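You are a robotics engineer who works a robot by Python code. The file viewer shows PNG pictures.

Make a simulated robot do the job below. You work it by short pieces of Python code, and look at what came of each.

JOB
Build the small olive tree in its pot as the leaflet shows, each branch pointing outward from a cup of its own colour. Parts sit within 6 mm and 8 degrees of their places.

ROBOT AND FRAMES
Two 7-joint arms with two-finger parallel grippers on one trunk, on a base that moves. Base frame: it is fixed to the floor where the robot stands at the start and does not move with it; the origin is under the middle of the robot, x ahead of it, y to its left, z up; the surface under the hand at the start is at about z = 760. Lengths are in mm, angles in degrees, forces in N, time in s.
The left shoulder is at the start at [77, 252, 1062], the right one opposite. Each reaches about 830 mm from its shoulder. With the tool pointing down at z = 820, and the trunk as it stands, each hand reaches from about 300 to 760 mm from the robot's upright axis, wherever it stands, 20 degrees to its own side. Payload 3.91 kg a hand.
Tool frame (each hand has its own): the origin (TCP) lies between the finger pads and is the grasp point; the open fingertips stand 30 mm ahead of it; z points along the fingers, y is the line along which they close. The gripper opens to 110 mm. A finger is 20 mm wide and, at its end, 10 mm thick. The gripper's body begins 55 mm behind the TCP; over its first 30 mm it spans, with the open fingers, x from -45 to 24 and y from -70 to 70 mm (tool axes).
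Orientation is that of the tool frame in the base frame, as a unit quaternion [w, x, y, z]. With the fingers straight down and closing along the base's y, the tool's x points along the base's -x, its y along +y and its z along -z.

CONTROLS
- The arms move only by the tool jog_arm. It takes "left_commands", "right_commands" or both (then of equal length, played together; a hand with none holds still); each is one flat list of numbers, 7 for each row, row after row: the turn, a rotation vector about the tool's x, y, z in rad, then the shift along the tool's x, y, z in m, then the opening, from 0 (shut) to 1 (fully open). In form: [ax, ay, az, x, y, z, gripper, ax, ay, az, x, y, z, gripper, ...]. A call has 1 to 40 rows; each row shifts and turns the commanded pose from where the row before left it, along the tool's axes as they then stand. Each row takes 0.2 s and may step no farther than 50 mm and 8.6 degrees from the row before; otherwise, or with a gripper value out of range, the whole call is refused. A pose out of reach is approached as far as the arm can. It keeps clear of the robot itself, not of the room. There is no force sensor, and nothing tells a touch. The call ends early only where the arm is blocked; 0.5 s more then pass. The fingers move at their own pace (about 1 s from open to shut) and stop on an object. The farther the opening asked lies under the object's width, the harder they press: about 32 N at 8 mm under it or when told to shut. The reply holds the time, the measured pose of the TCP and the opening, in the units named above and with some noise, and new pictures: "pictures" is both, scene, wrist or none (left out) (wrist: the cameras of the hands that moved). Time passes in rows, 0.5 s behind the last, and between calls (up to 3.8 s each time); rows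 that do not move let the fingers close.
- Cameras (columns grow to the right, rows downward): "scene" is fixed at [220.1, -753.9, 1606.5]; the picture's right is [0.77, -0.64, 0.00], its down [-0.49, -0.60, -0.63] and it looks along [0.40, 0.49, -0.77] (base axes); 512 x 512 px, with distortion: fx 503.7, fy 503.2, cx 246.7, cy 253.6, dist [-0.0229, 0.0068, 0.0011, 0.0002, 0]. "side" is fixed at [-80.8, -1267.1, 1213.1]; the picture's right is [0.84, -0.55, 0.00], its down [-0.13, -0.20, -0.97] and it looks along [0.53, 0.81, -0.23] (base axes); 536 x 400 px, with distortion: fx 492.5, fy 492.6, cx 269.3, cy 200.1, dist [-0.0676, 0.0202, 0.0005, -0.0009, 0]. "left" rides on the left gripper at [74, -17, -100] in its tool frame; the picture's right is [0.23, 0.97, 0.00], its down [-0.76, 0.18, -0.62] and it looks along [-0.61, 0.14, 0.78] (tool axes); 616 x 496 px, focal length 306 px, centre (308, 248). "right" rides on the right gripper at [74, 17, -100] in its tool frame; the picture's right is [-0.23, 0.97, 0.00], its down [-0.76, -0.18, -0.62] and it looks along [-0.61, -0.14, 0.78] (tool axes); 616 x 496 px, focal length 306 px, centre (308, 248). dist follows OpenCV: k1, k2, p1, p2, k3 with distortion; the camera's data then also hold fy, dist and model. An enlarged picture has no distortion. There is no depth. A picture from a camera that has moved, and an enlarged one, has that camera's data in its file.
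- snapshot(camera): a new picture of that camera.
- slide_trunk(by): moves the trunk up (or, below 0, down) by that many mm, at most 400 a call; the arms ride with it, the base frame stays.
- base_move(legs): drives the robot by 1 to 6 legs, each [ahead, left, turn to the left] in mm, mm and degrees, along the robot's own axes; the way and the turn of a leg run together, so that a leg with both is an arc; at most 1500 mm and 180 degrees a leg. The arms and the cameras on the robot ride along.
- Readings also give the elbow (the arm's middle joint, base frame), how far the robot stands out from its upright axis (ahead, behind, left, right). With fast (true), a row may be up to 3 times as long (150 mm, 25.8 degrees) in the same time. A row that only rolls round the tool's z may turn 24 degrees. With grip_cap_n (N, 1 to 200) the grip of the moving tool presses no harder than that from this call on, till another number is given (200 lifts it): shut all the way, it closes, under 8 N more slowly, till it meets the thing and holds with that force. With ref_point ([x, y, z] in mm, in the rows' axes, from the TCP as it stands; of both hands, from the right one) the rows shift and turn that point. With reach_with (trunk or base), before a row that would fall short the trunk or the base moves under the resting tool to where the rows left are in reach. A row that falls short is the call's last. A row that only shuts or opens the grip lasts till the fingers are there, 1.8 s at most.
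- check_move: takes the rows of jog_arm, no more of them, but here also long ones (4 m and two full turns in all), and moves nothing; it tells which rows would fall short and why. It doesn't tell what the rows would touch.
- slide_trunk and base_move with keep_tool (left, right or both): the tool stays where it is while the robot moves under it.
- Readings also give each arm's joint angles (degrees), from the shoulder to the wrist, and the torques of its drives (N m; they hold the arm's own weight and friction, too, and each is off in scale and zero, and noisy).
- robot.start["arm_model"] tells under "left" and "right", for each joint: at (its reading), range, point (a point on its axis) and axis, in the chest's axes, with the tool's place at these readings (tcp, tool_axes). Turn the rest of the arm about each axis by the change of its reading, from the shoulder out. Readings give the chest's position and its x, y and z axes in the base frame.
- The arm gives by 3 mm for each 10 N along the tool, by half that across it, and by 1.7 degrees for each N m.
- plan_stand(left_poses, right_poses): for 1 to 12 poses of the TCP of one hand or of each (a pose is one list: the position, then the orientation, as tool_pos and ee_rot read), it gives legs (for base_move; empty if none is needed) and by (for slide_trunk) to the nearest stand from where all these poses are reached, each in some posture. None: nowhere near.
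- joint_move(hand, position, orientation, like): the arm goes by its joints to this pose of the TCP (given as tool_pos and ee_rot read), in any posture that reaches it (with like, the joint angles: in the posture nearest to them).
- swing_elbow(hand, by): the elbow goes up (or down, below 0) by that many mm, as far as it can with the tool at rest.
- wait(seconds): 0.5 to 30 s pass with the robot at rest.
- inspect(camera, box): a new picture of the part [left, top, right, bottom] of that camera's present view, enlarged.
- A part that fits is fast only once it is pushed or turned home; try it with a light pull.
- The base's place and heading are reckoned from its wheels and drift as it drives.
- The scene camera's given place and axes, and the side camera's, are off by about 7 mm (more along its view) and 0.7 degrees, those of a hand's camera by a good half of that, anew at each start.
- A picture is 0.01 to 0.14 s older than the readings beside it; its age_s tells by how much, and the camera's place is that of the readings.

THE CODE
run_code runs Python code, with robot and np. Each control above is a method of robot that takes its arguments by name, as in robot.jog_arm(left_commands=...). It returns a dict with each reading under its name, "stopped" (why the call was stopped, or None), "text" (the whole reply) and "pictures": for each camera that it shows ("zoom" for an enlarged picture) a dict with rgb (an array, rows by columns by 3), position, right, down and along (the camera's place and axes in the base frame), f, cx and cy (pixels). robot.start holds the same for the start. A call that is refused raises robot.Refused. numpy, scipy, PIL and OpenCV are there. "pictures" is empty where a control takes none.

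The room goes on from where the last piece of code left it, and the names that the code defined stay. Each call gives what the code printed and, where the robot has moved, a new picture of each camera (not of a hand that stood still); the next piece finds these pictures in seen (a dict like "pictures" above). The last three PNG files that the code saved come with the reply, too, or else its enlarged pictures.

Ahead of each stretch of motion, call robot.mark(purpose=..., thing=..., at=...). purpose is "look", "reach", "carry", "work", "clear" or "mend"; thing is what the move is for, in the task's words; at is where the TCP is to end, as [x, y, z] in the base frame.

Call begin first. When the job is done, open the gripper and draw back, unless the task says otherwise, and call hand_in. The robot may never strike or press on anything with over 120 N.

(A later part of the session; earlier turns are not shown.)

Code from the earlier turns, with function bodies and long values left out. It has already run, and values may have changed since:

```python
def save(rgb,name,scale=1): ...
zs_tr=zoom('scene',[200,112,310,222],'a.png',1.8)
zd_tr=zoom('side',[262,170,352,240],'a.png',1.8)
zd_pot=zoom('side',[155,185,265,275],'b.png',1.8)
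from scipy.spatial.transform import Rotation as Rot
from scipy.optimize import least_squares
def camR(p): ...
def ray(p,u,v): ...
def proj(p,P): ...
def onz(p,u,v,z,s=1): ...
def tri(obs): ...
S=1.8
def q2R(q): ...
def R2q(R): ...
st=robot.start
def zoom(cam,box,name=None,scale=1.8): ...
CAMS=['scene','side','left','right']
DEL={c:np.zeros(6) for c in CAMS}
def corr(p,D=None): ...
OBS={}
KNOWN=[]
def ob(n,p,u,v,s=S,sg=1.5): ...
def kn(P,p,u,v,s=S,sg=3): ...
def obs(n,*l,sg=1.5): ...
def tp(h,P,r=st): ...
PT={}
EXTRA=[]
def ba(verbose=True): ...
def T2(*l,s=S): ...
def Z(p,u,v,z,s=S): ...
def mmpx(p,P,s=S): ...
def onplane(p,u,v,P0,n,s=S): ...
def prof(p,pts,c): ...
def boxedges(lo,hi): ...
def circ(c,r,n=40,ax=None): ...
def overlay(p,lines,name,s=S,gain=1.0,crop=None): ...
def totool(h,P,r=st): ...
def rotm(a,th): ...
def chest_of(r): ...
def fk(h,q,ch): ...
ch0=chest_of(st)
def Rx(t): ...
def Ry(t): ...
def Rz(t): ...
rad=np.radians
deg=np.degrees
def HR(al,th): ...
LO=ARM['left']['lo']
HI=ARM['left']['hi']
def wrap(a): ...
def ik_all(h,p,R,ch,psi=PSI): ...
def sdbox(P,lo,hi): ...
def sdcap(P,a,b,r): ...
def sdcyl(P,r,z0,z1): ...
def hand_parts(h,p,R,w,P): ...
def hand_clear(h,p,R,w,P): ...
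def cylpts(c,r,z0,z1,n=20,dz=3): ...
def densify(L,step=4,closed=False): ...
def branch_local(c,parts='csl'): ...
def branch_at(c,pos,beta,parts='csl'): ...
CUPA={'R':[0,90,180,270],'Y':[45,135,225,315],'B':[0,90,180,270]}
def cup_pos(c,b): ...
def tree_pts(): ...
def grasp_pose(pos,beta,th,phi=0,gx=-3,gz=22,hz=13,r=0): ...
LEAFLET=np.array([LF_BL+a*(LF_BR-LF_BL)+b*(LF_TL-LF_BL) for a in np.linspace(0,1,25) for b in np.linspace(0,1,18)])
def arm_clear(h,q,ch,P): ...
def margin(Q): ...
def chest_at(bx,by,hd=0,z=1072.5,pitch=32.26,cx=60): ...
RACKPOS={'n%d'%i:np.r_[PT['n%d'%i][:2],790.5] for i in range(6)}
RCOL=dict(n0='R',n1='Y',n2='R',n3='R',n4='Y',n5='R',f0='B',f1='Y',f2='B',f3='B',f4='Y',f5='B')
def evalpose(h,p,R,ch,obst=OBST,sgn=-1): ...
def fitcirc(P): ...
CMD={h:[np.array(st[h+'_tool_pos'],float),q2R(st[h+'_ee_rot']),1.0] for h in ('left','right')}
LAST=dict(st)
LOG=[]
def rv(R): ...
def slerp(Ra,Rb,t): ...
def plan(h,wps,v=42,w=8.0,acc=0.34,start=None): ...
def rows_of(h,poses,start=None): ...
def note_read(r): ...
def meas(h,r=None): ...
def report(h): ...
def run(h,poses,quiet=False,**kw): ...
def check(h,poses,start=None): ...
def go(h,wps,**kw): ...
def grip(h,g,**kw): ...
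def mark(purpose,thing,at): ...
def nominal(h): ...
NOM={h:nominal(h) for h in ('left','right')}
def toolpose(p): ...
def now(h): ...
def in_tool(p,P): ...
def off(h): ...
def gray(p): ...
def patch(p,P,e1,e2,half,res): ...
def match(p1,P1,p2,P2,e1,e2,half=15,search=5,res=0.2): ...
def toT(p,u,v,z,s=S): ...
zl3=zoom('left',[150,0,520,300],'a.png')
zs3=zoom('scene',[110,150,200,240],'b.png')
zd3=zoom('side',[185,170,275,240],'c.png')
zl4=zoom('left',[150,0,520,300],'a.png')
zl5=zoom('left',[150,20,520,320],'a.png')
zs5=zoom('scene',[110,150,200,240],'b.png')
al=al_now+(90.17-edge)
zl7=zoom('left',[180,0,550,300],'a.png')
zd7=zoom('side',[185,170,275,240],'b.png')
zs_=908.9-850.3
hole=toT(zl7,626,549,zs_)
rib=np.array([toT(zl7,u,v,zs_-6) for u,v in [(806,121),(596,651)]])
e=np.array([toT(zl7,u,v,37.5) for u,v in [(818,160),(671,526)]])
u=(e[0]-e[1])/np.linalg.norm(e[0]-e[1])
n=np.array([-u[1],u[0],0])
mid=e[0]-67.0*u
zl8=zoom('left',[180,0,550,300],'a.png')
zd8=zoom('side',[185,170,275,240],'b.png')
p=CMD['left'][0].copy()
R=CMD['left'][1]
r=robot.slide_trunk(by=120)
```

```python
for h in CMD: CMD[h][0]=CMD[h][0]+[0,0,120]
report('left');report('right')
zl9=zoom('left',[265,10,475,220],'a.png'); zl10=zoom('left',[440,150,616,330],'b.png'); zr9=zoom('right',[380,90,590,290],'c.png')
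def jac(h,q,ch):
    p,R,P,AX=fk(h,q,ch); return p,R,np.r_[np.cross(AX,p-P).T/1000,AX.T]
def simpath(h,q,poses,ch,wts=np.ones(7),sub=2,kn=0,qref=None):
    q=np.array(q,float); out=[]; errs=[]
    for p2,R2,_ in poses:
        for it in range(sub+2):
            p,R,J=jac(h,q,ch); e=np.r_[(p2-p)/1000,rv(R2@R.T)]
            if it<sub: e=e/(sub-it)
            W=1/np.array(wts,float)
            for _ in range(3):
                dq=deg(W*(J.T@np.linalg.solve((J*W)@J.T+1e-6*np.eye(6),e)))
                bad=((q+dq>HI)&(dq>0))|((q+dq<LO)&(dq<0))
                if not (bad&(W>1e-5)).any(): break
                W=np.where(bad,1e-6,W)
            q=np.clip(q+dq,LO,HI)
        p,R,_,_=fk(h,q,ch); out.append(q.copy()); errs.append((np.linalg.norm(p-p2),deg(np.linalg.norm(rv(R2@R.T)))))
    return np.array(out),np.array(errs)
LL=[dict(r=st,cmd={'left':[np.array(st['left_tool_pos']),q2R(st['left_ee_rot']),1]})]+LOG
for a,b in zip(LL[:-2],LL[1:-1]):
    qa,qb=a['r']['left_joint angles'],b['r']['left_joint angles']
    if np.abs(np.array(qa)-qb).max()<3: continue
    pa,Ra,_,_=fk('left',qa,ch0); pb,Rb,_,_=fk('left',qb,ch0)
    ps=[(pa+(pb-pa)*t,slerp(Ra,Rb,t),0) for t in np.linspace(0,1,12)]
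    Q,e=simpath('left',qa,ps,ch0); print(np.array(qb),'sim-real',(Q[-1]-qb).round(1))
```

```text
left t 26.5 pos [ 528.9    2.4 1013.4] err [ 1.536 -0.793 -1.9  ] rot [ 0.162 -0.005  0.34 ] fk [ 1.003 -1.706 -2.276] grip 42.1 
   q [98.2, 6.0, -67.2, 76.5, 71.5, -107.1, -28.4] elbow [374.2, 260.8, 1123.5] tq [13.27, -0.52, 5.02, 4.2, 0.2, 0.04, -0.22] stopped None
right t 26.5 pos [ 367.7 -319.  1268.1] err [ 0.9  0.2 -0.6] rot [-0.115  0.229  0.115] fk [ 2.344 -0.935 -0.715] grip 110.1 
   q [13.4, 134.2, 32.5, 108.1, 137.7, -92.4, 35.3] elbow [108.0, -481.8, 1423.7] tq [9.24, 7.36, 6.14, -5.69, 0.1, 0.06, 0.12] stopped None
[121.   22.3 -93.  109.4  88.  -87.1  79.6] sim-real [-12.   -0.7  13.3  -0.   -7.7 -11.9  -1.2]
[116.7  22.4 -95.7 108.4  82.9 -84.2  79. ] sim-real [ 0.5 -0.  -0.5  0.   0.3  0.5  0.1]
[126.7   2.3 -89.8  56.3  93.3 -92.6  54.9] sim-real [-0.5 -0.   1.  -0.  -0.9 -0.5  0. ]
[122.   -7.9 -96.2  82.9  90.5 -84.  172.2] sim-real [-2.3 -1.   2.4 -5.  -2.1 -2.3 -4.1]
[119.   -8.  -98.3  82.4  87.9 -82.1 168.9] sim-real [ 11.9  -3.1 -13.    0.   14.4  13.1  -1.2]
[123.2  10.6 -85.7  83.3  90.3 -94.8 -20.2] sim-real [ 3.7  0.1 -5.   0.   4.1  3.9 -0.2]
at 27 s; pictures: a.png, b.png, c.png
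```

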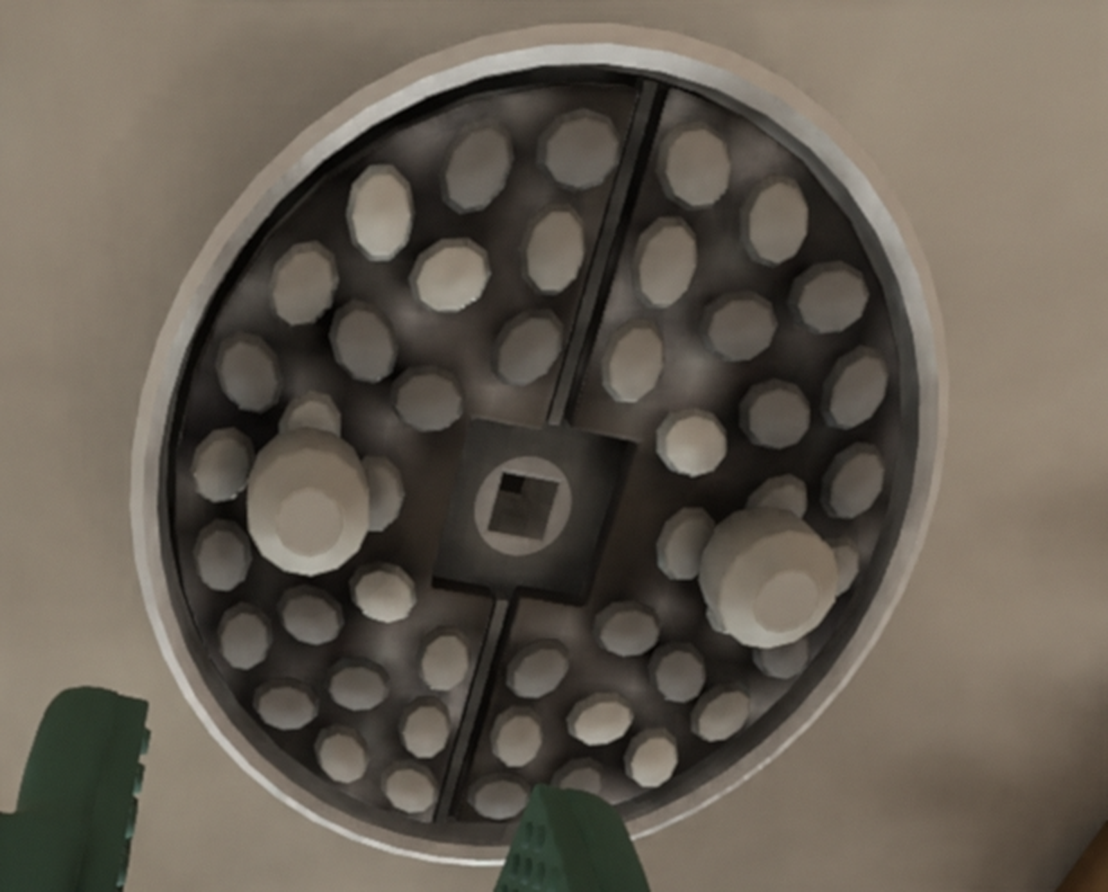

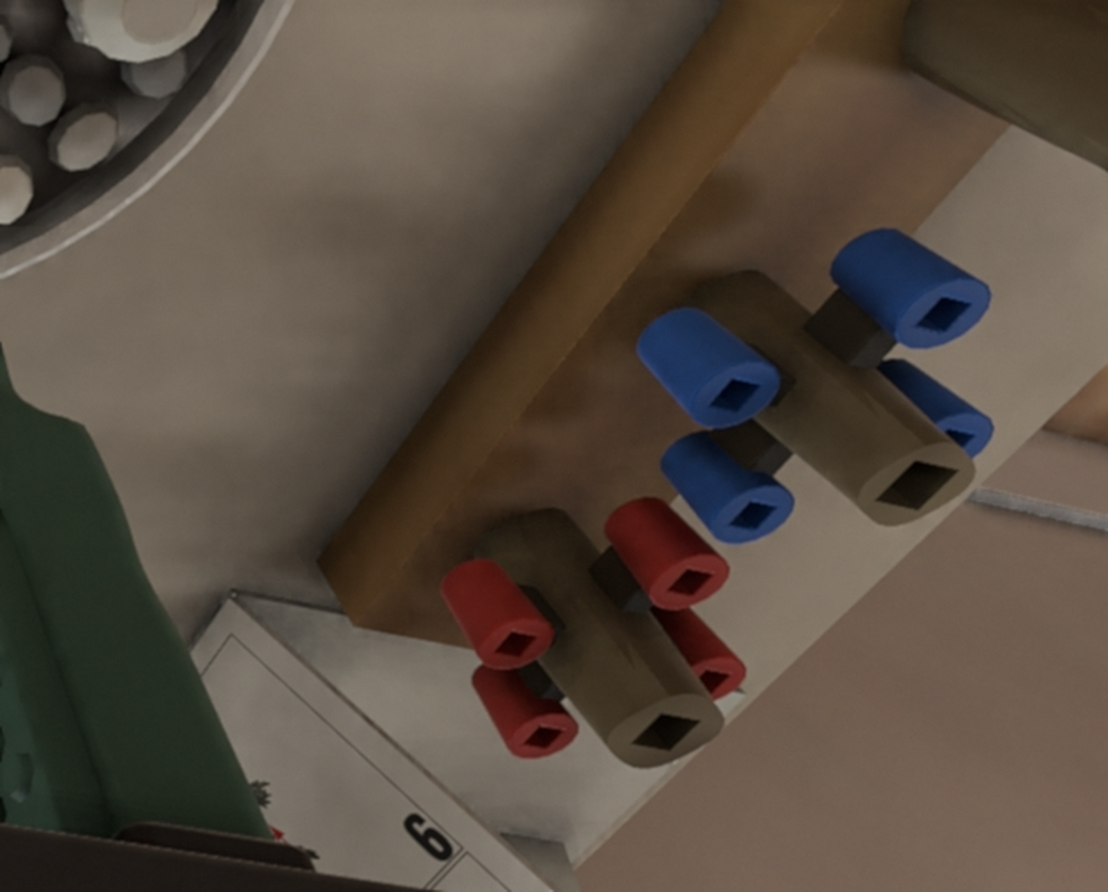

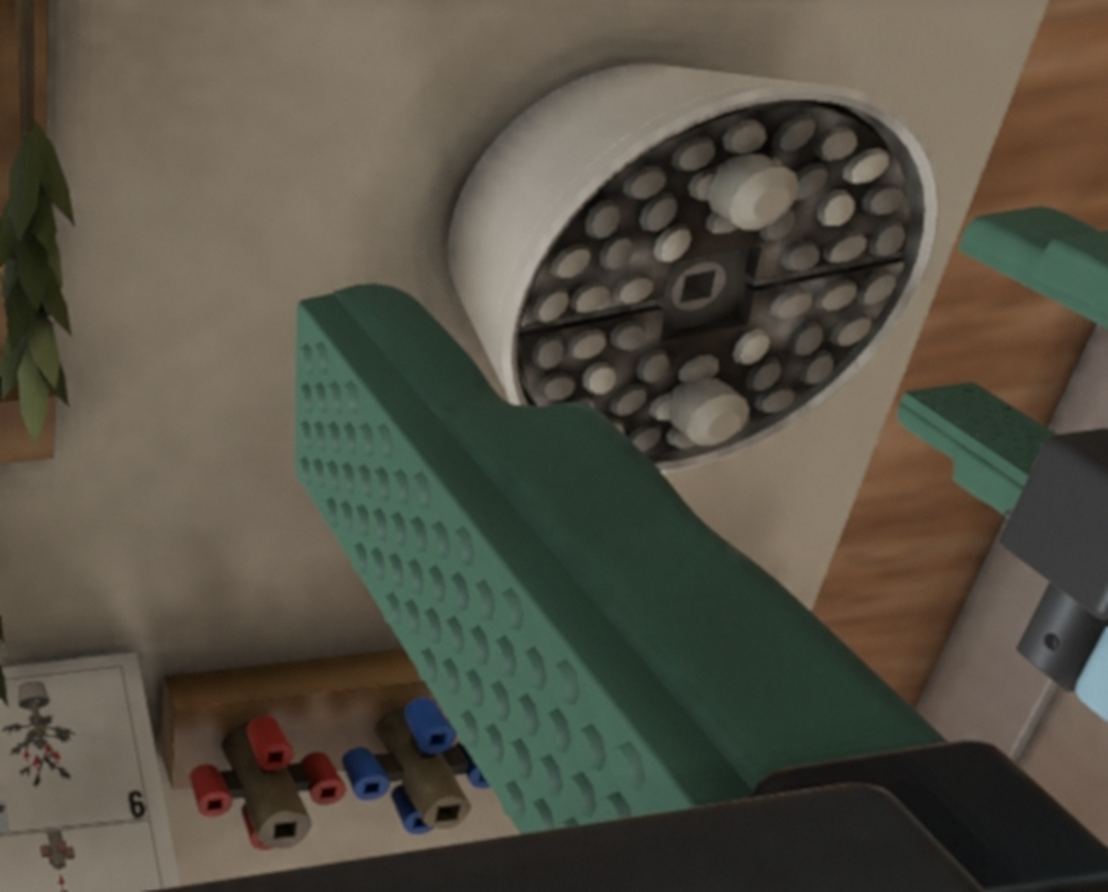

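```python
STOP={}
def skey(p): return (p['cam'],)+tuple(np.round(p['position'],0)) if p['cam'] in ('left','right') else None
def corr(p,D=None):
    d=DEL[p['cam']]; R=camR(p); R2=Rot.from_rotvec(rad(d[:3])).as_matrix().T@R
    q=dict(p); q['position']=np.array(p['position'])+R.T@d[3:]; q['right'],q['down'],q['along']=R2
    s=STOP.get(skey(p))
    if s is not None and not p.get('self'):
        q['position']=q['position']+s[3:]; R3=R2@Rot.from_rotvec(rad(s[:3])).as_matrix().T; q['right'],q['down'],q['along']=R3
    return q
def toT(p,u,v,z,s=S):
    t,R=toolpose(p); o,d=ray(corr(dict(p,self=True)),u/s,v/s); o=(o-t)@R; d=d@R; return o+d*(z-o[2])/d[2]
def rayT(p,u,v,s=S):
    t,R=toolpose(p); o,d=ray(corr(dict(p,self=True)),u/s,v/s); return (o-t)@R,d@R
def ba(verbose=True,sig_t=0.8,sig_r=0.08):
    names=[n for n in OBS if len(OBS[n])>=2]
    X0=np.array([tri([(corr(p),u,v,1) for p,u,v,_ in OBS[n]])[0] for n in names])
    rec=[(i,None,p,u,v,sg) for i,n in enumerate(names) for p,u,v,sg in OBS[n]]+[(-1,P,p,u,v,sg) for P,p,u,v,sg in KNOWN]
    keys=sorted({skey(x[2]) for x in rec if x[0]>=0 and skey(x[2])}); nk=len(keys)
    pi=np.array([x[0] for x in rec]); PK=np.array([x[1] if x[0]<0 else np.zeros(3) for x in rec]); ci=np.array([CAMS.index(x[2]['cam']) for x in rec])
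    si=np.array([keys.index(skey(x[2])) if (x[0]>=0 and skey(x[2])) else nk for x in rec])
    RR=np.array([camR(x[2]) for x in rec]); PO=np.array([x[2]['position'] for x in rec],float)
    xy=[];wt=[]
    for x in rec:
        d=camR(x[2])@ray(x[2],x[3],x[4])[1]; xy.append(d[:2]/d[2]); wt.append(x[2]['f']/x[5])
    xy=np.array(xy);wt=np.array(wt)
    sig=np.array([[.5]*3+[6,6,10],[.5]*3+[6,6,10],[.3]*3+[3,3,3],[.3]*3+[3,3,3]])
    ssig=np.array([SSIG.get(k,[sig_r]*3+[sig_t]*3) for k in keys])
    def un(x): return x[:24].reshape(4,6),x[24:24+6*nk].reshape(nk,6),x[24+6*nk:].reshape(-1,3)
    def res(x):
        D,Sx,X=un(x); S1=np.r_[Sx,np.zeros((1,6))]
        dR=Rot.from_rotvec(rad(D[:,:3])).as_matrix()[ci]; sR=Rot.from_rotvec(rad(S1[:,:3])).as_matrix()[si]
        pos=PO+np.einsum('nji,nj->ni',RR,D[ci,3:])+S1[si,3:]; P=np.where(pi[:,None]>=0,X[pi],PK)
        q=np.einsum('nji,nj->ni',dR,np.einsum('nij,nj->ni',RR,np.einsum('nji,nj->ni',sR,P-pos)))
        e=(q[:,:2]/q[:,2:]-xy)*wt[:,None]; PP=dict(zip(names,X))
        return np.concatenate([e.ravel(),(D/sig).ravel(),(Sx/ssig).ravel()]+[np.atleast_1d(f(PP)) for f in EXTRA])
    x0=np.r_[np.concatenate([DEL[c] for c in CAMS]),np.concatenate([STOP.get(k,np.zeros(6)) for k in keys]),X0.ravel()]
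    s=least_squares(res,x0,loss='soft_l1',f_scale=2.0)
    D,Sx,X=un(s.x); DEL.update({c:D[i].copy() for i,c in enumerate(CAMS)}); PT.update(dict(zip(names,X))); STOP.update({k:Sx[i].copy() for i,k in enumerate(keys)})
    r=res(s.x); sd=np.sqrt(np.diag(np.linalg.inv(s.jac.T@s.jac)))
    if verbose:
        print('rms',np.sqrt(np.mean(r[:2*len(rec)]**2)))
        for i,c in enumerate(CAMS): print(c,DEL[c].round(2),'+-',sd[6*i:6*i+6].round(2))
        for k in keys: print('  stop',k[0],np.array(k[1:]),STOP[k].round(2))
        for x,e in zip(rec,r[:2*len(rec)].reshape(-1,2)):
            if np.abs(e).max()>2.2: print('  big',names[x[0]] if x[0]>=0 else 'known',x[2]['cam'],x[3]*S,x[4]*S,e.round(1))
    return dict(zip(names,sd[24+6*nk:].reshape(-1,3)))
SSIG={}
OBS['pot']=[x for x in OBS['pot'] if x[0] is not zd_pot]
obs('pot',(zl3,558,276),(zl4,565,281),(zl7,626,549),(zl8,641,591),(zl9,523,506),(zr9,699,286),(zs3,393,452),(zd3,428,375),sg=1.2)
obs('topB',(zl10,917,484),(zr9,448,811)); obs('topR',(zl10,666,731),(zr9,285,829))
for n,l in dict(cB180=[(zs_tr,435,499),(zd_tr,430,367),(zl10,735,396),(zr9,436,739)],cB270=[(zs_tr,584,515),(zd_tr,561,376),(zl10,753,514),(zr9,371,786)],cB90=[(zs_tr,461,403),(zd_tr,454,336),(zl10,945,314)],cB0=[(zs_tr,605,419),(zd_tr,586,345)],
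   cR180=[(zs_tr,612,662),(zd_tr,577,424),(zl10,515,644),(zr9,274,755)],cR270=[(zs_tr,767,677),(zd_tr,714,434),(zl10,544,735),(zr9,214,801)],cR90=[(zs_tr,632,559),(zd_tr,596,391),(zl10,691,582),(zr9,326,792)],cR0=[(zs_tr,785,575),(zd_tr,737,400),(zl10,713,678)]).items(): obs(n,*l)
obs('kFar',(zl7,924,674),(zl8,957,727),(zl9,783,598),(zr9,716,419),(zs5,545,243),(zd8,561,247),sg=2)
obs('kNear',(zl9,311,518),(zr9,766,199),(zd8,301,286),sg=2)
ob('knobB',zl5,499,508,sg=2)
kn(in_tool(zl9,[10,21,30]),zl9,537,785,sg=5); kn(in_tool(zl9,[10,-21,30]),zl9,149,701,sg=5)
sd=ba()
for n in ('pot','kFar','kNear','k1b','k3','topY','topT','topB','topR','n0','n5'): print(n,PT[n].round(2),sd[n].round(2))
for c in 'BR':
    for a in (0,90,180,270): d=PT['c%s%d'%(c,a)]-PT['top'+c]; print(c,a,d.round(2),np.hypot(*d[:2]).round(2),deg(np.arctan2(d[1],d[0])).round(1))
```

```text
rms 0.638455363087648
scene [ 0.75 -0.46  0.49 10.   -2.65 17.85] +- [0.15 0.13 0.12 2.24 2.66 2.06]
side [ 0.15 -0.59  0.28  1.41  4.84  0.63] +- [0.11 0.09 0.11 2.15 2.53 3.05]
left [-0.    0.21  0.09 -4.42 -0.57  3.15] +- [0.15 0.14 0.11 0.43 0.44 0.48]
right [ 0.12 -0.09 -0.12 -0.01  0.71  2.2 ] +- [0.13 0.12 0.11 0.49 0.49 0.67]
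  stop left [ 359.   -4. 1170.] [-0.01  0.03 -0.   -0.35 -0.32 -0.29]
  stop left [365.  38. 950.] [-0.01 -0.01  0.01  0.35 -0.2   0.2 ]
  stop left [ 435. -204.  937.] [ 0.01  0.01  0.01 -0.54  0.23  0.16]
  stop left [515.  77. 998.] [ 0.01 -0.01  0.    0.3   0.03 -0.21]
  stop left [ 515.   77. 1114.] [-0.01 -0.05  0.03  1.    0.3   0.71]
  stop left [ 516.   74. 1008.] [-0.01 -0.01 -0.01  0.19 -0.37  0.34]
  stop left [ 541.  -13. 1012.] [-0.02  0.02 -0.   -0.55 -0.92 -0.2 ]
  stop left [542. -14. 996.] [ 0.02 -0.    0.    0.14  0.9   0.14]
  stop right [ 295. -301. 1250.] [-0.03  0.03 -0.01 -0.82  0.11  0.82]
  stop right [ 295. -301. 1369.] [ 0.03 -0.02  0.01  0.42  0.28  0.13]
  big pot side 428.0 375.0 [ 2.8 -0.7]
  big knobA scene 209.0 492.0 [-2.6 -0.1]
  big cB90 side 454.0 336.0 [ 2.2 -0.4]
  big kFar right 716.0 419.0 [2.8 2. ]
  big kNear side 301.0 286.0 [-2.6  1.3]
pot [571.52   3.3  850.14] [0.41 0.39 0.74]
kFar [615.61   4.16 881.9 ] [0.54 0.45 0.74]
kNear [528.78   3.43 881.54] [0.53 0.52 0.88]
k1b [ 357.12 -560.57  760.61] [1.07 1.16 1.36]
k3 [ 396.09 -214.91  790.56] [0.6  0.69 1.05]
topY [839.9   84.13 859.69] [1.41 1.66 1.37]
topT [834.58   5.36 859.09] [1.31 1.41 1.3 ]
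topB [828.45 -74.2  859.53] [1.   0.78 1.05]
topR [ 822.8  -153.73  859.38] [1.01 0.82 1.07]
n0 [ 410.04 -235.3   799.68] [0.84 0.97 1.51]
n5 [ 381.23 -492.83  799.84] [1.03 1.13 1.43]
B 0 [ 28.82  -2.28 -23.89] 28.91 -4.5
B 90 [  1.92  28.71 -23.4 ] 28.77 86.2
B 180 [-28.8    1.67 -23.45] 28.85 176.7
B 270 [ -2.01 -28.94 -23.96] 29.01 -94.0
R 0 [ 29.44  -1.65 -24.18] 29.49 -3.2
R 90 [  1.49  28.82 -23.31] 28.86 87.0
R 180 [-28.97   1.66 -23.56] 29.02 176.7
R 270 [ -2.08 -28.74 -23.84] 28.82 -94.1
at 27 s; pictures: none, as the robot has not moved
```

```python
C0=np.array([571.5,3.3,850.1]); CUPZ={'R':116.3,'Y':186.3,'B':256.3}; TREE=tree_pts(); OBST=np.r_[TREE[::6],LEAFLET]
def neck(pos,beta,th,kr,kh,side=1):
    R=HR(beta,th) if side==1 else HR(beta+180,-th)
    K=np.array(pos,float)+[kr*np.cos(rad(beta)),kr*np.sin(rad(beta)),kh]
    return K-R@np.array([-10.*side,0,30]),R
def tipclear(th,kr): return 22.5+max(0,6.3-kr)*np.tan(rad(th))
NG={'R':(29,2,tipclear(29,2)),'Y':(5,4,23),'B':(0,2,23)}
for c,b,side in (('R',180,1),('Y',135,1),('Y',135,-1),('B',180,1),('B',180,-1)):
    p,R=neck(cup_pos(c,b),b,*NG[c],side); cl={}
    for dz,w in ((0,18),(0,6),(7,6),(14,6),(22,6)):
        for k,v in hand_clear('left',p+[0,0,dz],R,w,TREE[TREE[:,2]>cup_pos(c,b)[2]-5]).items(): cl[k]=min(cl.get(k,99),v)
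    print(c,side,NG[c],cl,'leaves',hand_clear('left',p,R,18,branch_at(c,cup_pos(c,b),b,'l')))
def chest_at(bx,by,hd=0,z=1193.5,pitch=21.35,cx=31):
    return np.array([bx,by,0])+Rz(rad(hd))@[cx,0,z],Rz(rad(hd))@Ry(rad(pitch))
def quick(h,p,R,ch,obst=None):
    Q,E,W,ps=ik_all(h,p,R,ch,np.arange(20,160,10.))
    if not len(Q): return -99
    Q=Q[Q[:,5]<0]
    if not len(Q): return -99
    m=np.minimum(margin(Q),Q[:,3]-25)
    if obst is None: return m.max()
    idx=np.argsort(-m)[:4]; return max(min(m[i],arm_clear(h,Q[i],ch,obst)/2) for i in idx)
def piece_pose(top,al,th,depth=11,gz=14): R=HR(al,th); return np.array(top,float)-[0,0,depth]-R@[0,0,gz],R
TS=TREE[::25]
def table(bx,by,hd,show=True):
    ch=chest_at(bx,by,hd); o={}
    for h in ('left','right'):
        for n in RACKPOS:
            c=RCOL[n]
            for s in ((1,) if c=='R' else (1,-1)): o[h[0],n,s]=quick(h,*neck(RACKPOS[n],-6.4,*NG[c],s),ch)
        for c in 'RYB':
            for b in CUPA[c]:
                for s in ((1,) if c=='R' else (1,-1)): o[h[0],c+str(b),s]=quick(h,*neck(cup_pos(c,b)+[0,0,25],b,*NG[c],s),ch,TS)
        for n in 'YTBR': o[h[0],'top'+n,1]=quick(h,*piece_pose(PT['top'+n]+[0,0,20],176,35),ch)
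        for z in (940,1160): o[h[0],'put%d'%z,1]=quick(h,*piece_pose([571,3,z],180,35),ch)
    if show:
        print('base',bx,by,hd)
        for h in 'lr':
            for s in (1,-1): print('  ',h,s,' '.join('%s:%d'%(k[1],v) for k,v in o.items() if k[0]==h and k[2]==s and v>0))
    return o
for b in ((90,-240,0),(130,-210,0),(60,-150,-15),(100,-150,-20),(60,-60,0),(100,-60,0)): table(*b)
```

```text
R 1 (29, 2, np.float64(24.883528921246906)) {'fing': 4.5, 'body': 22.4, 'prot': 5.1, 'flange': 37.9, 'cam': 94.6} leaves {'fing': 21.6, 'body': 20.0, 'prot': 62.4, 'flange': 43.1, 'cam': 23.2}
Y 1 (5, 4, 23) {'fing': 5.4, 'body': 21.2, 'prot': 19.4, 'flange': 63.4, 'cam': 99} leaves {'fing': 30.8, 'body': 44.7, 'prot': 84.4, 'flange': 69.7, 'cam': 48.7}
Y -1 (5, 4, 23) {'fing': 5.4, 'body': 21.2, 'prot': 57.4, 'flange': 63.4, 'cam': 60.5} leaves {'fing': 30.8, 'body': 44.7, 'prot': 29.9, 'flange': 69.7, 'cam': 121.5}
B 1 (0, 2, 23) {'fing': 19.0, 'body': 84.5, 'prot': 87.3, 'flange': 99, 'cam': 99} leaves {'fing': 29.4, 'body': 27.3, 'prot': 69.3, 'flange': 57.8, 'cam': 48.5}
B -1 (0, 2, 23) {'fing': 19.0, 'body': 84.5, 'prot': 99, 'flange': 99, 'cam': 99} leaves {'fing': 29.4, 'body': 27.3, 'prot': 15.0, 'flange': 57.8, 'cam': 106.3}
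base 90 -240 0
   l 1 n0:31 n1:28 n2:16 n3:6 n4:1 f0:21 f1:7 R0:13 R90:40 R180:5 R270:14 Y45:24 Y135:25 Y225:23 Y315:2 B0:20 B90:17 B180:18 B270:19 topY:23 topT:28 topB:29 topR:24 put940:14 put1160:17
   l -1 n1:28 n4:1 f0:21 f1:7 Y45:24 Y135:4 Y225:23 Y315:24 B0:20 B90:17 B180:18 B270:19
   r 1 n0:35 n1:27 n2:36 n3:35 n4:13 n5:30 f0:36 f1:41 f2:41 f3:41 f4:41 f5:44 R270:18
   r -1 n1:27 n4:13 f0:36 f1:41 f2:41 f3:41 f4:41 f5:44
base 130 -210 0
   l 1 n0:28 n1:22 n2:12 n3:2 f0:19 f1:7 R0:19 R90:31 R270:10 Y45:24 Y135:22 Y225:22 Y315:11 B0:18 B90:18 B180:19 B270:18 topY:42 topT:44 topB:43 topR:33 put940:7 put1160:9
   l -1 n1:22 f0:19 f1:7 Y45:24 Y135:12 Y225:22 Y315:26 B0:18 B90:18 B180:19 B270:18
   r 1 n0:39 n1:18 n2:29 n3:25 n4:5 n5:23 f0:39 f1:40 f2:40 f3:40 f4:41 f5:40 R270:25 Y225:7 Y315:0 B270:2 topR:6 put940:0 put1160:0
   r -1 n1:18 n4:5 f0:39 f1:40 f2:40 f3:40 f4:41 f5:40 Y225:7 Y315:0 B270:2
base 60 -150 -15
   l 1 n0:34 n1:30 n2:18 n3:5 n4:0 f0:26 R0:18 R90:31 R180:1 R270:6 Y45:24 Y135:24 Y225:22 Y315:11 B0:17 B90:18 B180:18 B270:14 topY:40 topT:41 topB:37 topR:28 put940:9 put1160:12
   l -1 n1:30 n4:0 f0:26 Y45:24 Y135:16 Y225:22 Y315:25 B0:17 B90:18 B180:18 B270:17
   r 1 n0:27 n1:36 n2:31 n3:29 n4:32 n5:30 f0:20 f1:21 f2:33 f3:29 f4:18 f5:17 R270:8
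   r -1 n1:36 n4:32 f0:20 f1:21 f2:35 f3:38 f4:29 f5:36
base 100 -150 -20
   l 1 n0:39 n1:33 n2:25 n3:15 n4:7 f0:36 f1:25 f2:16 R0:20 R90:18 R270:0 Y45:26 Y135:12 Y225:16 Y315:20 B0:19 B90:24 B180:20 B270:12 topY:59 topT:57 topB:53 topR:51 put1160:1
   l -1 n1:33 n4:7 f0:36 f1:25 f2:16 Y45:26 Y135:12 Y225:16 Y315:20 B0:19 B90:21 B180:20 B270:19
   r 1 n0:25 n1:35 n2:32 n3:30 n4:28 n5:29 f0:20 f1:24 f2:34 f3:32 f4:21 f5:20 R270:6
   r -1 n1:35 n4:28 f0:20 f1:24 f2:34 f3:39 f4:36 f5:42
base 60 -60 0
   l 1 R0:1 R90:45 R180:22 R270:13 Y45:29 Y135:30 Y225:27 Y315:7 B0:24 B90:22 B180:23 B270:23 put940:30 put1160:29
   l -1 Y45:29 Y135:19 Y225:27 Y315:26 B0:24 B90:22 B180:23 B270:24
   r 1 n0:35 n1:21 n2:30 n3:29 n4:23 n5:23 f0:43 f1:35 f2:34 f3:28 f4:16 f5:12 R180:26 R270:46 Y135:16 Y225:30 Y315:23 B0:11 B90:9 B180:21 B270:24 topR:0 put940:26 put1160:26
   r -1 n1:21 n4:23 f0:43 f1:40 f2:44 f3:44 f4:39 f5:43 Y45:3 Y135:16 Y225:23 Y315:23 B0:11 B90:9 B180:21 B270:21
base 100 -60 0
   l 1 R0:18 R90:35 R180:15 R270:12 Y45:30 Y135:28 Y225:28 Y315:14 B0:23 B90:23 B180:24 B270:16 topY:27 topT:19 topB:1 put940:23 put1160:25
   l -1 Y45:30 Y135:24 Y225:28 Y315:29 B0:23 B90:17 B180:24 B270:22
   r 1 n0:35 n1:14 n2:32 n3:29 n4:16 n5:26 f0:42 f1:41 f2:40 f3:33 f4:21 f5:17 R180:24 R270:43 Y45:11 Y135:18 Y225:32 Y315:27 B0:17 B90:13 B180:23 B270:24 topB:7 topR:27 put940:24 put1160:26
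   r -1 n1:14 n4:16 f0:42 f1:41 f2:44 f3:44 f4:39 f5:44 Y45:11 Y135:18 Y225:28 Y315:27 B0:17 B90:14 B180:23 B270:18
at 27 s; pictures: none, as the robot has not moved
```

```python
def quick(h,p,R,ch,obst=None,sg=-1):
    Q,E,W,ps=ik_all(h,p,R,ch,np.arange(20,200,10.))
    if not len(Q): return -99
    Q=Q[Q[:,5]*sg>0]
    if not len(Q): return -99
    m=np.minimum(margin(Q),Q[:,3]-25)
    if obst is None: return m.max()
    idx=np.argsort(-m)[:5]; return max(min(m[i],arm_clear(h,Q[i],ch,obst)/2) for i in idx)
def tab2(bx,by,hd,sg,h='right'):
    ch=chest_at(bx,by,hd); o={}
    for n in RACKPOS: o[n]=quick(h,*neck(RACKPOS[n],-6.4,*NG[RCOL[n]],1),ch,None,sg)
    for c in 'RYB':
        for b in CUPA[c]: o[c+str(b)]=quick(h,*neck(cup_pos(c,b)+[0,0,25],b,*NG[c],1),ch,TS,sg)
    for n in 'YTBR': o['top'+n]=quick(h,*piece_pose(PT['top'+n]+[0,0,20],176,35),ch,None,-1)
    for z in (940,1160): o['put%d'%z]=quick(h,*piece_pose([571,3,z],180,35),ch,None,-1)
    return o
res=[]
for bx in (80,110,140,170):
    for by in (0,50,100,150,200):
        for hd in (-15,0,15):
            o=tab2(bx,by,hd,1); v=sorted(o.values()); res.append((v[0],np.mean(v[:5]),bx,by,hd,o))
res.sort(key=lambda x:-x[1])
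for x in res[:8]: print(x[:5],' '.join('%s:%d'%kv for kv in x[5].items()))
```

```text
(np.float64(6.4289612388013815), np.float64(14.353046868971072), 110, 100, 0) n0:28 n1:18 n2:30 n3:28 n4:34 n5:28 f0:44 f1:39 f2:44 f3:43 f4:33 f5:28 R0:18 R90:21 R180:10 R270:28 Y45:28 Y135:29 Y225:22 Y315:31 B0:22 B90:23 B180:23 B270:19 topY:6 topT:27 topB:37 topR:42 put940:17 put1160:20
(np.float64(8.028336707638204), np.float64(12.661741444608897), 80, 50, 15) n0:26 n1:10 n2:31 n3:36 n4:25 n5:43 f0:44 f1:40 f2:44 f3:44 f4:45 f5:46 R0:22 R90:22 R180:8 R270:23 Y45:25 Y135:28 Y225:25 Y315:25 B0:22 B90:23 B180:18 B270:11 topY:19 topT:37 topB:47 topR:52 put940:15 put1160:17
(np.float64(5.245335543296761), np.float64(12.381395756343238), 140, 100, 0) n0:28 n1:13 n2:31 n3:30 n4:30 n5:36 f0:44 f1:40 f2:44 f3:44 f4:39 f5:38 R0:22 R90:21 R180:5 R270:25 Y45:26 Y135:29 Y225:24 Y315:29 B0:23 B90:24 B180:22 B270:15 topY:23 topT:36 topB:48 topR:52 put940:12 put1160:15
(np.float64(9.581412640101235), np.float64(12.271615878091637), 140, 50, 0) n0:26 n1:9 n2:28 n3:31 n4:22 n5:35 f0:44 f1:40 f2:44 f3:44 f4:39 f5:43 R0:21 R90:14 R180:11 R270:20 Y45:28 Y135:28 Y225:28 Y315:31 B0:23 B90:23 B180:25 B270:14 topY:10 topT:29 topB:42 topR:51 put940:18 put1160:21
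(np.float64(5.9465702334617845), np.float64(12.20590872362423), 110, 150, 0) n0:30 n1:23 n2:28 n3:26 n4:43 n5:25 f0:44 f1:39 f2:43 f3:39 f4:17 f5:6 R0:17 R90:24 R180:5 R270:33 Y45:25 Y135:28 Y225:18 Y315:28 B0:23 B90:24 B180:19 B270:18 topY:19 topT:32 topB:39 topR:41 put940:13 put1160:16
(np.float64(0.4910449031758617), np.float64(11.134059921317283), 140, 150, 0) n0:28 n1:18 n2:30 n3:34 n4:39 n5:30 f0:44 f1:39 f2:44 f3:43 f4:29 f5:21 R0:21 R90:25 R180:0 R270:26 Y45:26 Y135:27 Y225:21 Y315:26 B0:22 B90:23 B180:19 B270:17 topY:31 topT:44 topB:49 topR:51 put940:8 put1160:11
(np.float64(2.422503530263185), np.float64(10.870630445311757), 80, 100, 15) n0:29 n1:14 n2:37 n3:43 n4:33 n5:44 f0:44 f1:39 f2:44 f3:50 f4:38 f5:32 R0:21 R90:19 R180:2 R270:25 Y45:26 Y135:24 Y225:22 Y315:25 B0:18 B90:19 B180:18 B270:14 topY:30 topT:42 topB:50 topR:53 put940:10 put1160:12
(np.float64(5.202862801343116), np.float64(10.624571039654983), 170, 150, -15) n0:28 n1:23 n2:28 n3:26 n4:39 n5:23 f0:44 f1:39 f2:43 f3:38 f4:15 f5:5 R0:20 R90:16 R180:7 R270:34 Y45:28 Y135:29 Y225:18 Y315:31 B0:22 B90:23 B180:25 B270:24 topY:8 topT:22 topB:34 topR:38 put940:15 put1160:18
at 27 s; pictures: none, as the robot has not moved
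```

```python
sdp=seen['side']; sdp['cam']='side'; sc=seen['scene']; sc['cam']='scene'
print('stool foot',Z(sdp,70,342,0,1),'wall',Z(sc,160,166,0,1),Z(sc,300,108,0,1),'frame',Z(sc,132,152,0,1))
def campose_for(h,campos,al,th):
    R=HR(al,th); return np.array(campos,float)-R@NOM[h][0],R
for bx,by in ((115,90),(125,80),(120,100)):
    o=tab2(bx,by,0,1); print(bx,by,' '.join('%s:%d'%kv for kv in o.items()))
ch=chest_at(120,90)
for az,dist in ((105,440),(110,450),(100,440)):
    cp=C0+[dist*np.cos(rad(az)),dist*np.sin(rad(az)),0]; cp[2]=1150
    p,R=campose_for('left',cp,az,52)
    Q,E,W,ps=ik_all('left',p,R,ch,np.arange(-20,160,15.)); k=Q[:,5]<0
    print(az,p,W); print(np.c_[ps,Q,E][k].round(0))
    pic=dict(position=cp,f=305.5,cx=308,cy=248); pic['right'],pic['down'],pic['along']=NOM['left'][1]@R.T
    print(proj(pic,np.array([C0+[0,0,z] for z in (0,116,186,256,300)])).round(0).tolist())
```

```text
stool foot [ 244.278 1054.248    0.   ] wall [1105.045  995.651    0.   ] [1958.396  909.424    0.   ] frame [1056.998 1178.17     0.   ]
115 90 n0:29 n1:16 n2:31 n3:28 n4:32 n5:28 f0:44 f1:39 f2:44 f3:43 f4:37 f5:33 R0:19 R90:19 R180:10 R270:27 Y45:28 Y135:28 Y225:24 Y315:31 B0:22 B90:23 B180:23 B270:17 topY:6 topT:27 topB:38 topR:43 put940:18 put1160:20
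125 80 n0:30 n1:14 n2:31 n3:29 n4:29 n5:32 f0:44 f1:40 f2:44 f3:44 f4:38 f5:39 R0:19 R90:18 R180:9 R270:28 Y45:28 Y135:28 Y225:26 Y315:31 B0:22 B90:23 B180:23 B270:15 topY:11 topT:30 topB:41 topR:47 put940:17 put1160:20
120 100 n0:28 n1:16 n2:30 n3:28 n4:33 n5:29 f0:44 f1:39 f2:44 f3:43 f4:36 f5:32 R0:19 R90:21 R180:8 R270:27 Y45:27 Y135:29 Y225:23 Y315:30 B0:23 B90:23 B180:22 B270:17 topY:13 topT:31 topB:41 topR:45 put940:16 put1160:18
105 [ 506.434  312.587 1146.326] [ 467.683  457.207 1263.301]
[[  25.   58.   36.    5.  129.   98. -105.  -12.  354.  538.  988.]
 [  40.   57.   49.   -2.  129.  103.  -91.  -14.  324.  591. 1026.]
 [  55.   60.   62.  -11.  129.  109.  -78.  -18.  295.  632. 1077.]
 [  70.   72.   74.  -30.  129.  117.  -65.  -24.  269.  658. 1139.]
 [  85.  127.   81.  -91.  129.  126.  -53.  -32.  248.  666. 1207.]
 [  85.  -53.   99.   89.  129.  126.  -53.  -32.  248.  666. 1207.]
 [ 100.   -0.  106.   29.  129.  141.  -43.  -45.  233.  657. 1277.]
 [ 115.   12.  119.   11.  129.  161.  -36.  -65.  226.  631. 1344.]
 [ 145.   14.  145.   -5.  129. -150.  -39. -111.  235.  537. 1450.]]
[[303.0, 35.0], [288.0, 114.0], [279.0, 163.0], [270.0, 211.0], [265.0, 241.0]]
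110 [ 476.305  315.136 1146.326] [ 425.097  455.828 1263.301]
[[  25.   54.   37.   10.  137.   99. -104.   -4.  336.  548.  983.]
 [  40.   52.   51.    5.  137.  103.  -90.   -7.  301.  602. 1021.]
 [  55.   51.   64.   -1.  137.  108.  -76.  -11.  267.  642. 1074.]
 [  70.   55.   78.  -11.  137.  114.  -63.  -16.  237.  666. 1138.]
 [  85.  155.   87. -118.  137.  123.  -50.  -25.  213.  673. 1208.]
 [  85.  -25.   93.   62.  137.  123.  -50.  -25.  213.  673. 1208.]
 [ 100.   23.  106.    8.  137.  137.  -39.  -38.  196.  662. 1280.]
 [ 115.   25.  119.   -1.  137.  158.  -31.  -59.  188.  634. 1349.]
 [ 145.   21.  146.  -11.  137. -147.  -34. -113.  199.  535. 1458.]]
[[302.0, 39.0], [287.0, 117.0], [279.0, 164.0], [270.0, 212.0], [265.0, 241.0]]
100 [ 533.637  317.081 1146.326] [ 507.638  464.528 1263.301]
[[  25.   61.   35.    2.  121.   99. -107.  -19.  369.  532.  996.]
 [  40.   62.   47.   -7.  121.  105.  -93.  -22.  342.  584. 1033.]
 [  55.   67.   60.  -19.  121.  112.  -81.  -27.  316.  624. 1082.]
 [  70.   81.   71.  -40.  121.  120.  -69.  -33.  293.  650. 1142.]
 [  85.  122.   76.  -87.  121.  131.  -58.  -41.  275.  659. 1207.]
 [ 100.  165.   71. -137.  121.  145.  -49.  -54.  262.  651. 1274.]
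 [  85.  -58.  104.   93.  121.  131.  -58.  -41.  275.  659. 1207.]
 [ 100.  -15.  109.   43.  121.  145.  -49.  -54.  262.  651. 1274.]
 [ 115.    1.  119.   20.  121.  164.  -43.  -71.  256.  627. 1338.]
 [ 145.    7.  144.   -1.  121. -154.  -45. -110.  266.  537. 1440.]]
[[303.0, 35.0], [288.0, 114.0], [279.0, 163.0], [270.0, 211.0], [265.0, 241.0]]
at 27 s; pictures: none, as the robot has not moved
```

```python
before={h:meas(h)[0] for h in CMD}
mark('reach','plain trunk piece',before['right']+[120,90,0])
r=robot.base_move(legs=[[120,90,0]]); note_read(r); print(r['text'])
```

```text
t: 32.5
left_tool_pos: [633.9, 83.2, 1014.2]
left_ee_rot: [0.0, 0.728, 0.686, 0.002]
left_grip_width: 42.1
left_joint angles: [98.4, 6.0, -67.2, 76.5, 71.5, -107.1, -28.4]
left_joint torques: [13.62, -0.85, 4.85, 4.1, 0.03, 0.15, -0.26]
left_elbow: [482.0, 338.0, 1121.5]
right_tool_pos: [472.9, -239.3, 1268.5]
right_ee_rot: [-0.001, -0.001, 1.0, -0.001]
right_grip_width: 110.1
right_joint angles: [13.6, 134.1, 32.6, 108.1, 137.7, -92.5, 35.4]
right_joint torques: [8.73, 7.79, 5.93, -5.44, 0.07, 0.12, 0.1]
right_elbow: [212.3, -403.2, 1422.6]
trunk travel left (down, up): [-445.0, 69.0]
robot x, y, heading: [104.3, 78.9, -0.0]
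stands out: [586.0, 280.0, 334.0, 561.0]
chest position: [135.5, 78.8, 1193.9]
chest axes: [[0.9316, 0.0016, -0.3635], [-0.0017, 1.0, 0.0], [0.3635, 0.0006, 0.9316]]
stopped in leg 1: the robot was blocked (the scanner: something stands in the base's way); the commanded pose is now the measured one
at 32 s; pictures: scene, right, left, side
```

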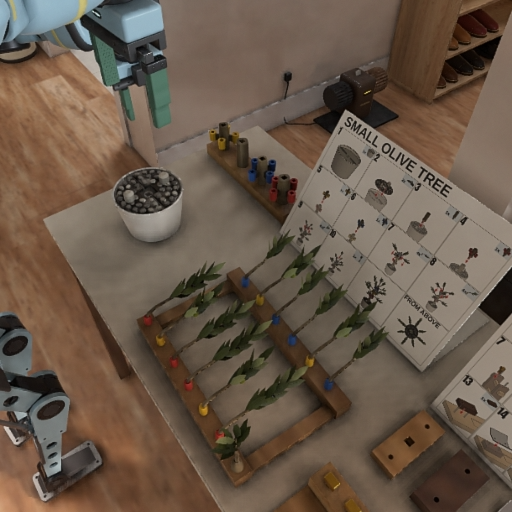

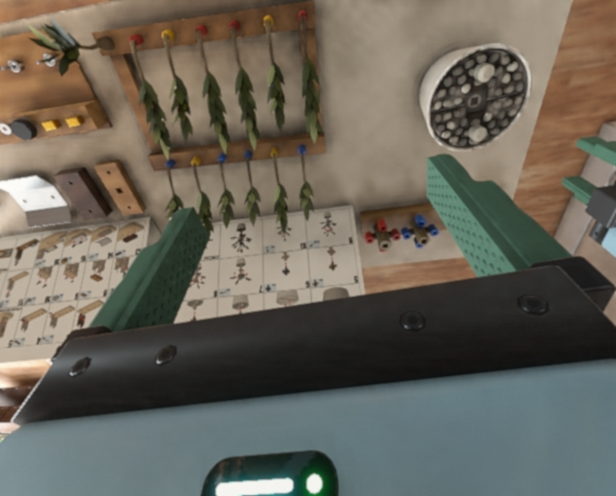

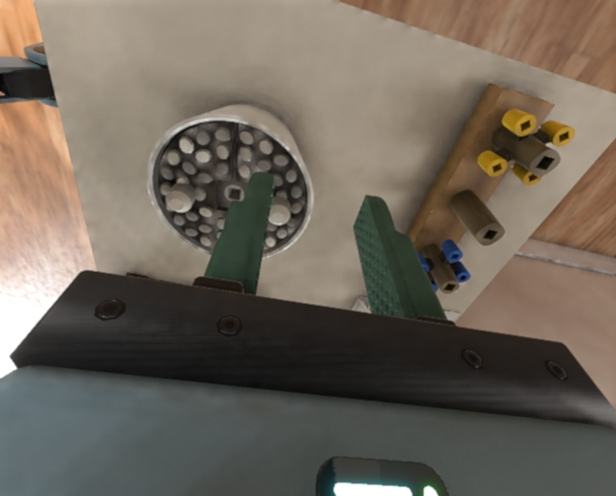

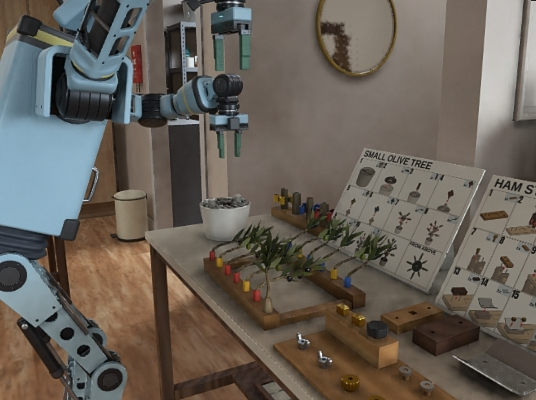

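```python
for h in CMD: CMD[h][0],CMD[h][1]=meas(h)
zl11=zoom('left',[140,110,320,270],'a.png'); zl12=zoom('left',[400,80,600,300],'b.png'); zr11=zoom('right',[340,30,560,270],'c.png')
```

```text
at 32 s; pictures: a.png, b.png, c.png
```

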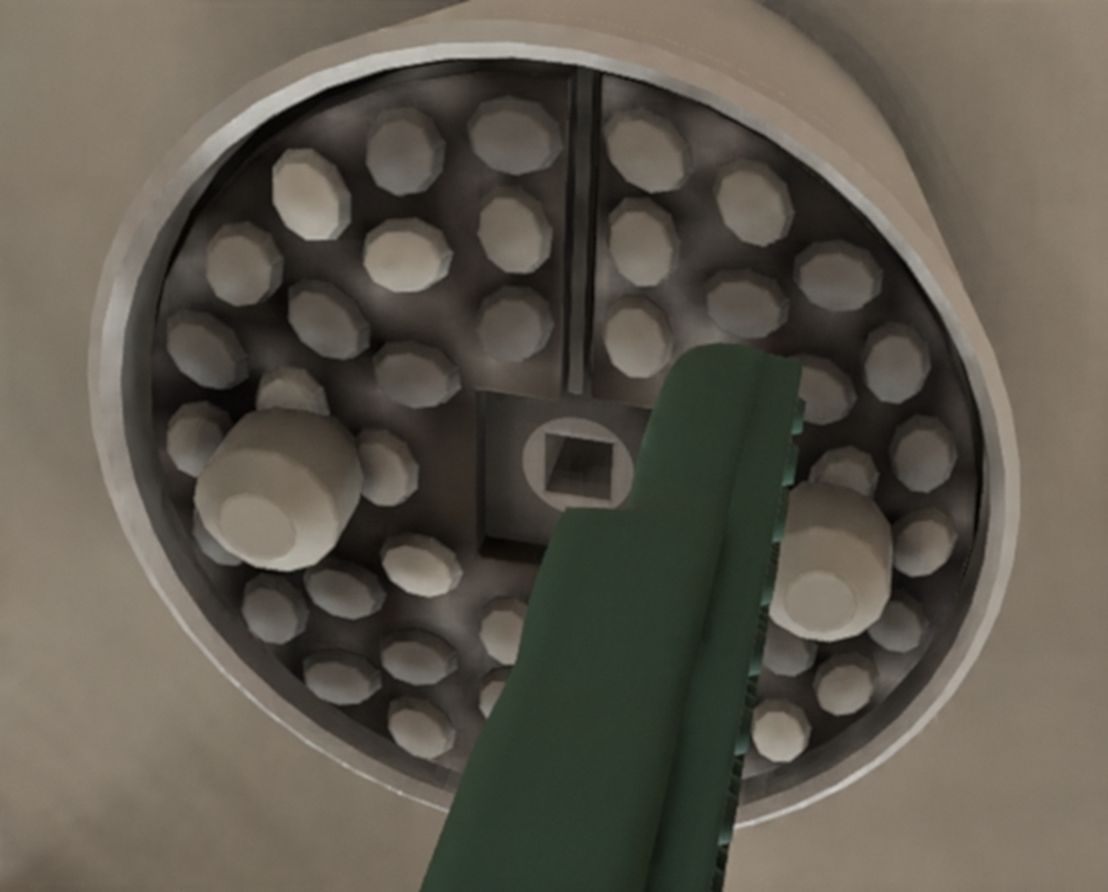

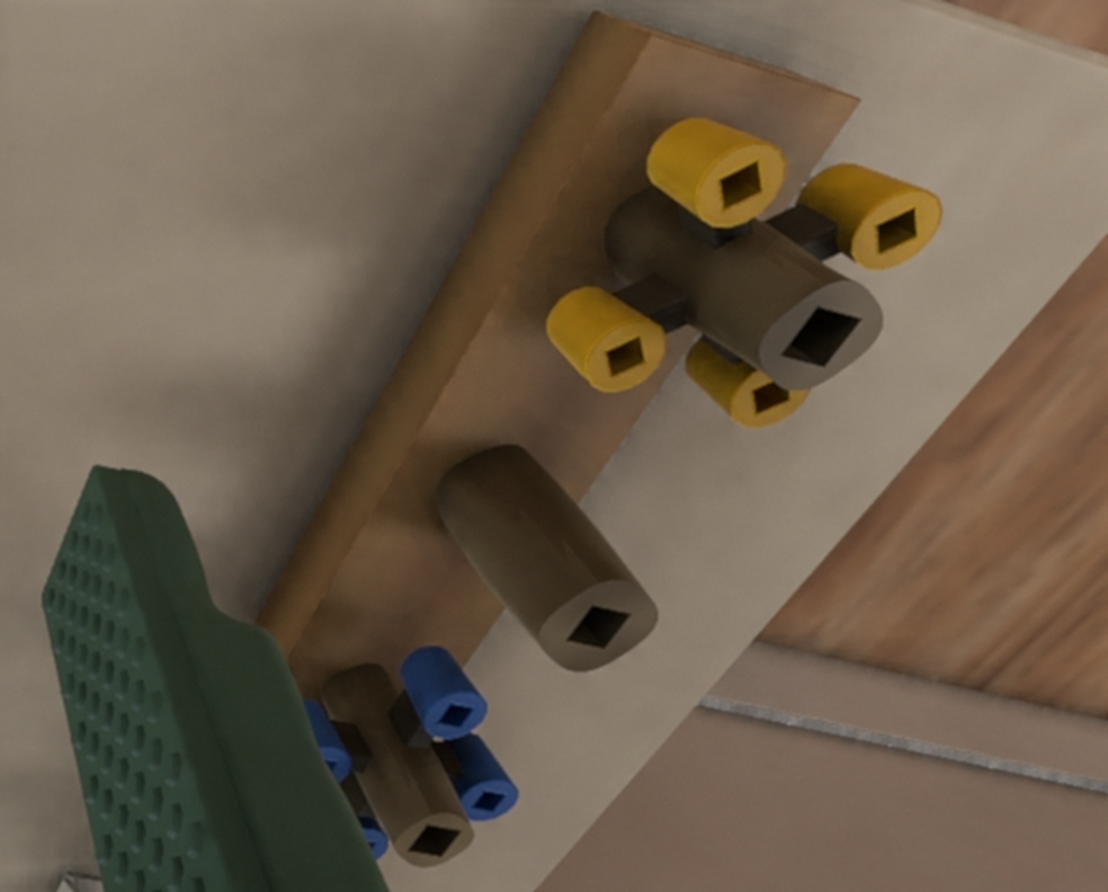

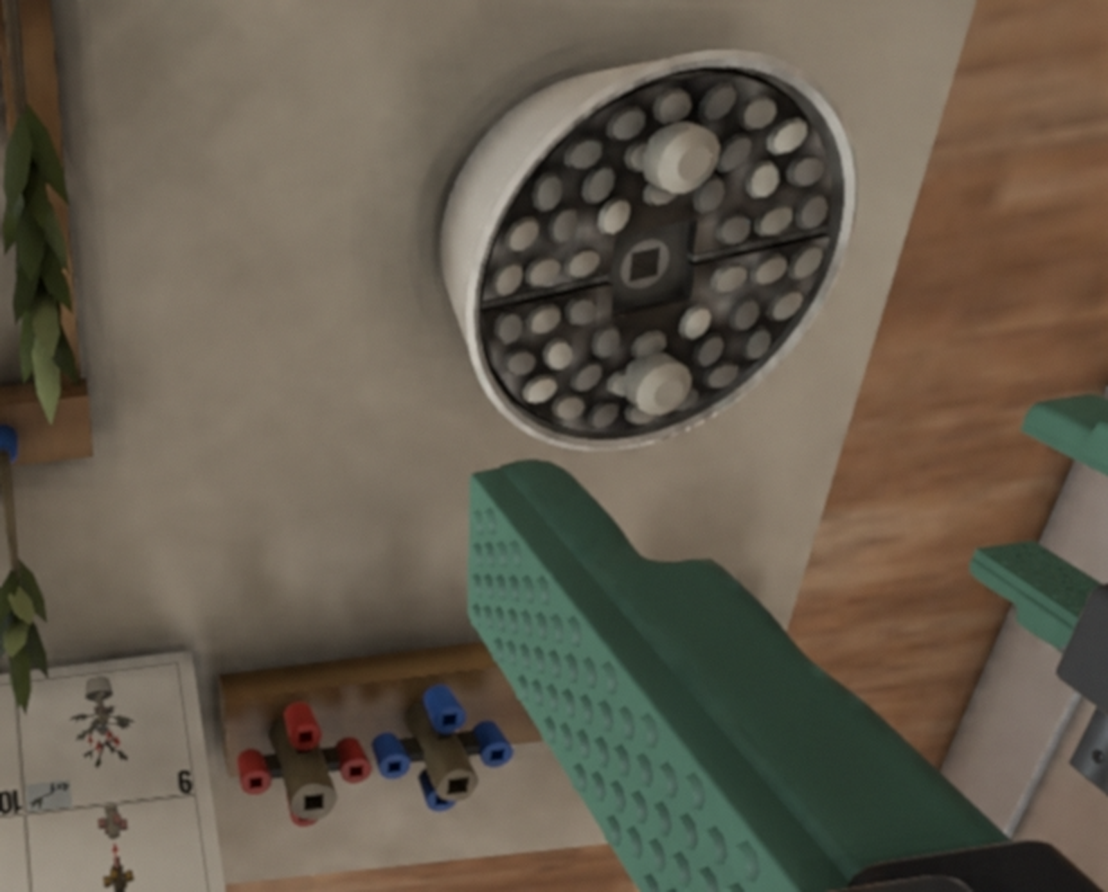

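```python
zr12=zoom('right',[85,0,335,200],'a.png')
o=tab2(104.3,79,0,1); print(' '.join('%s:%d'%kv for kv in o.items()))
ch1=chest_of(LAST)
for th in (35,42,50): print(th,[round(quick(h,*piece_pose(PT['topY']+[0,0,dz],176,th,8,22),ch1)) for h in ('right','left') for dz in (0,35)])
```

```text
n0:29 n1:17 n2:31 n3:29 n4:32 n5:27 f0:44 f1:39 f2:44 f3:43 f4:36 f5:33 R0:19 R90:17 R180:13 R270:28 Y45:29 Y135:28 Y225:23 Y315:31 B0:22 B90:23 B180:24 B270:18 topY:-99 topT:20 topB:33 topR:39 put940:21 put1160:23
35 [-99, 2, 5, 12]
42 [7, 15, 16, 22]
50 [16, 20, 23, 26]
at 32 s; pictures: a.png
```

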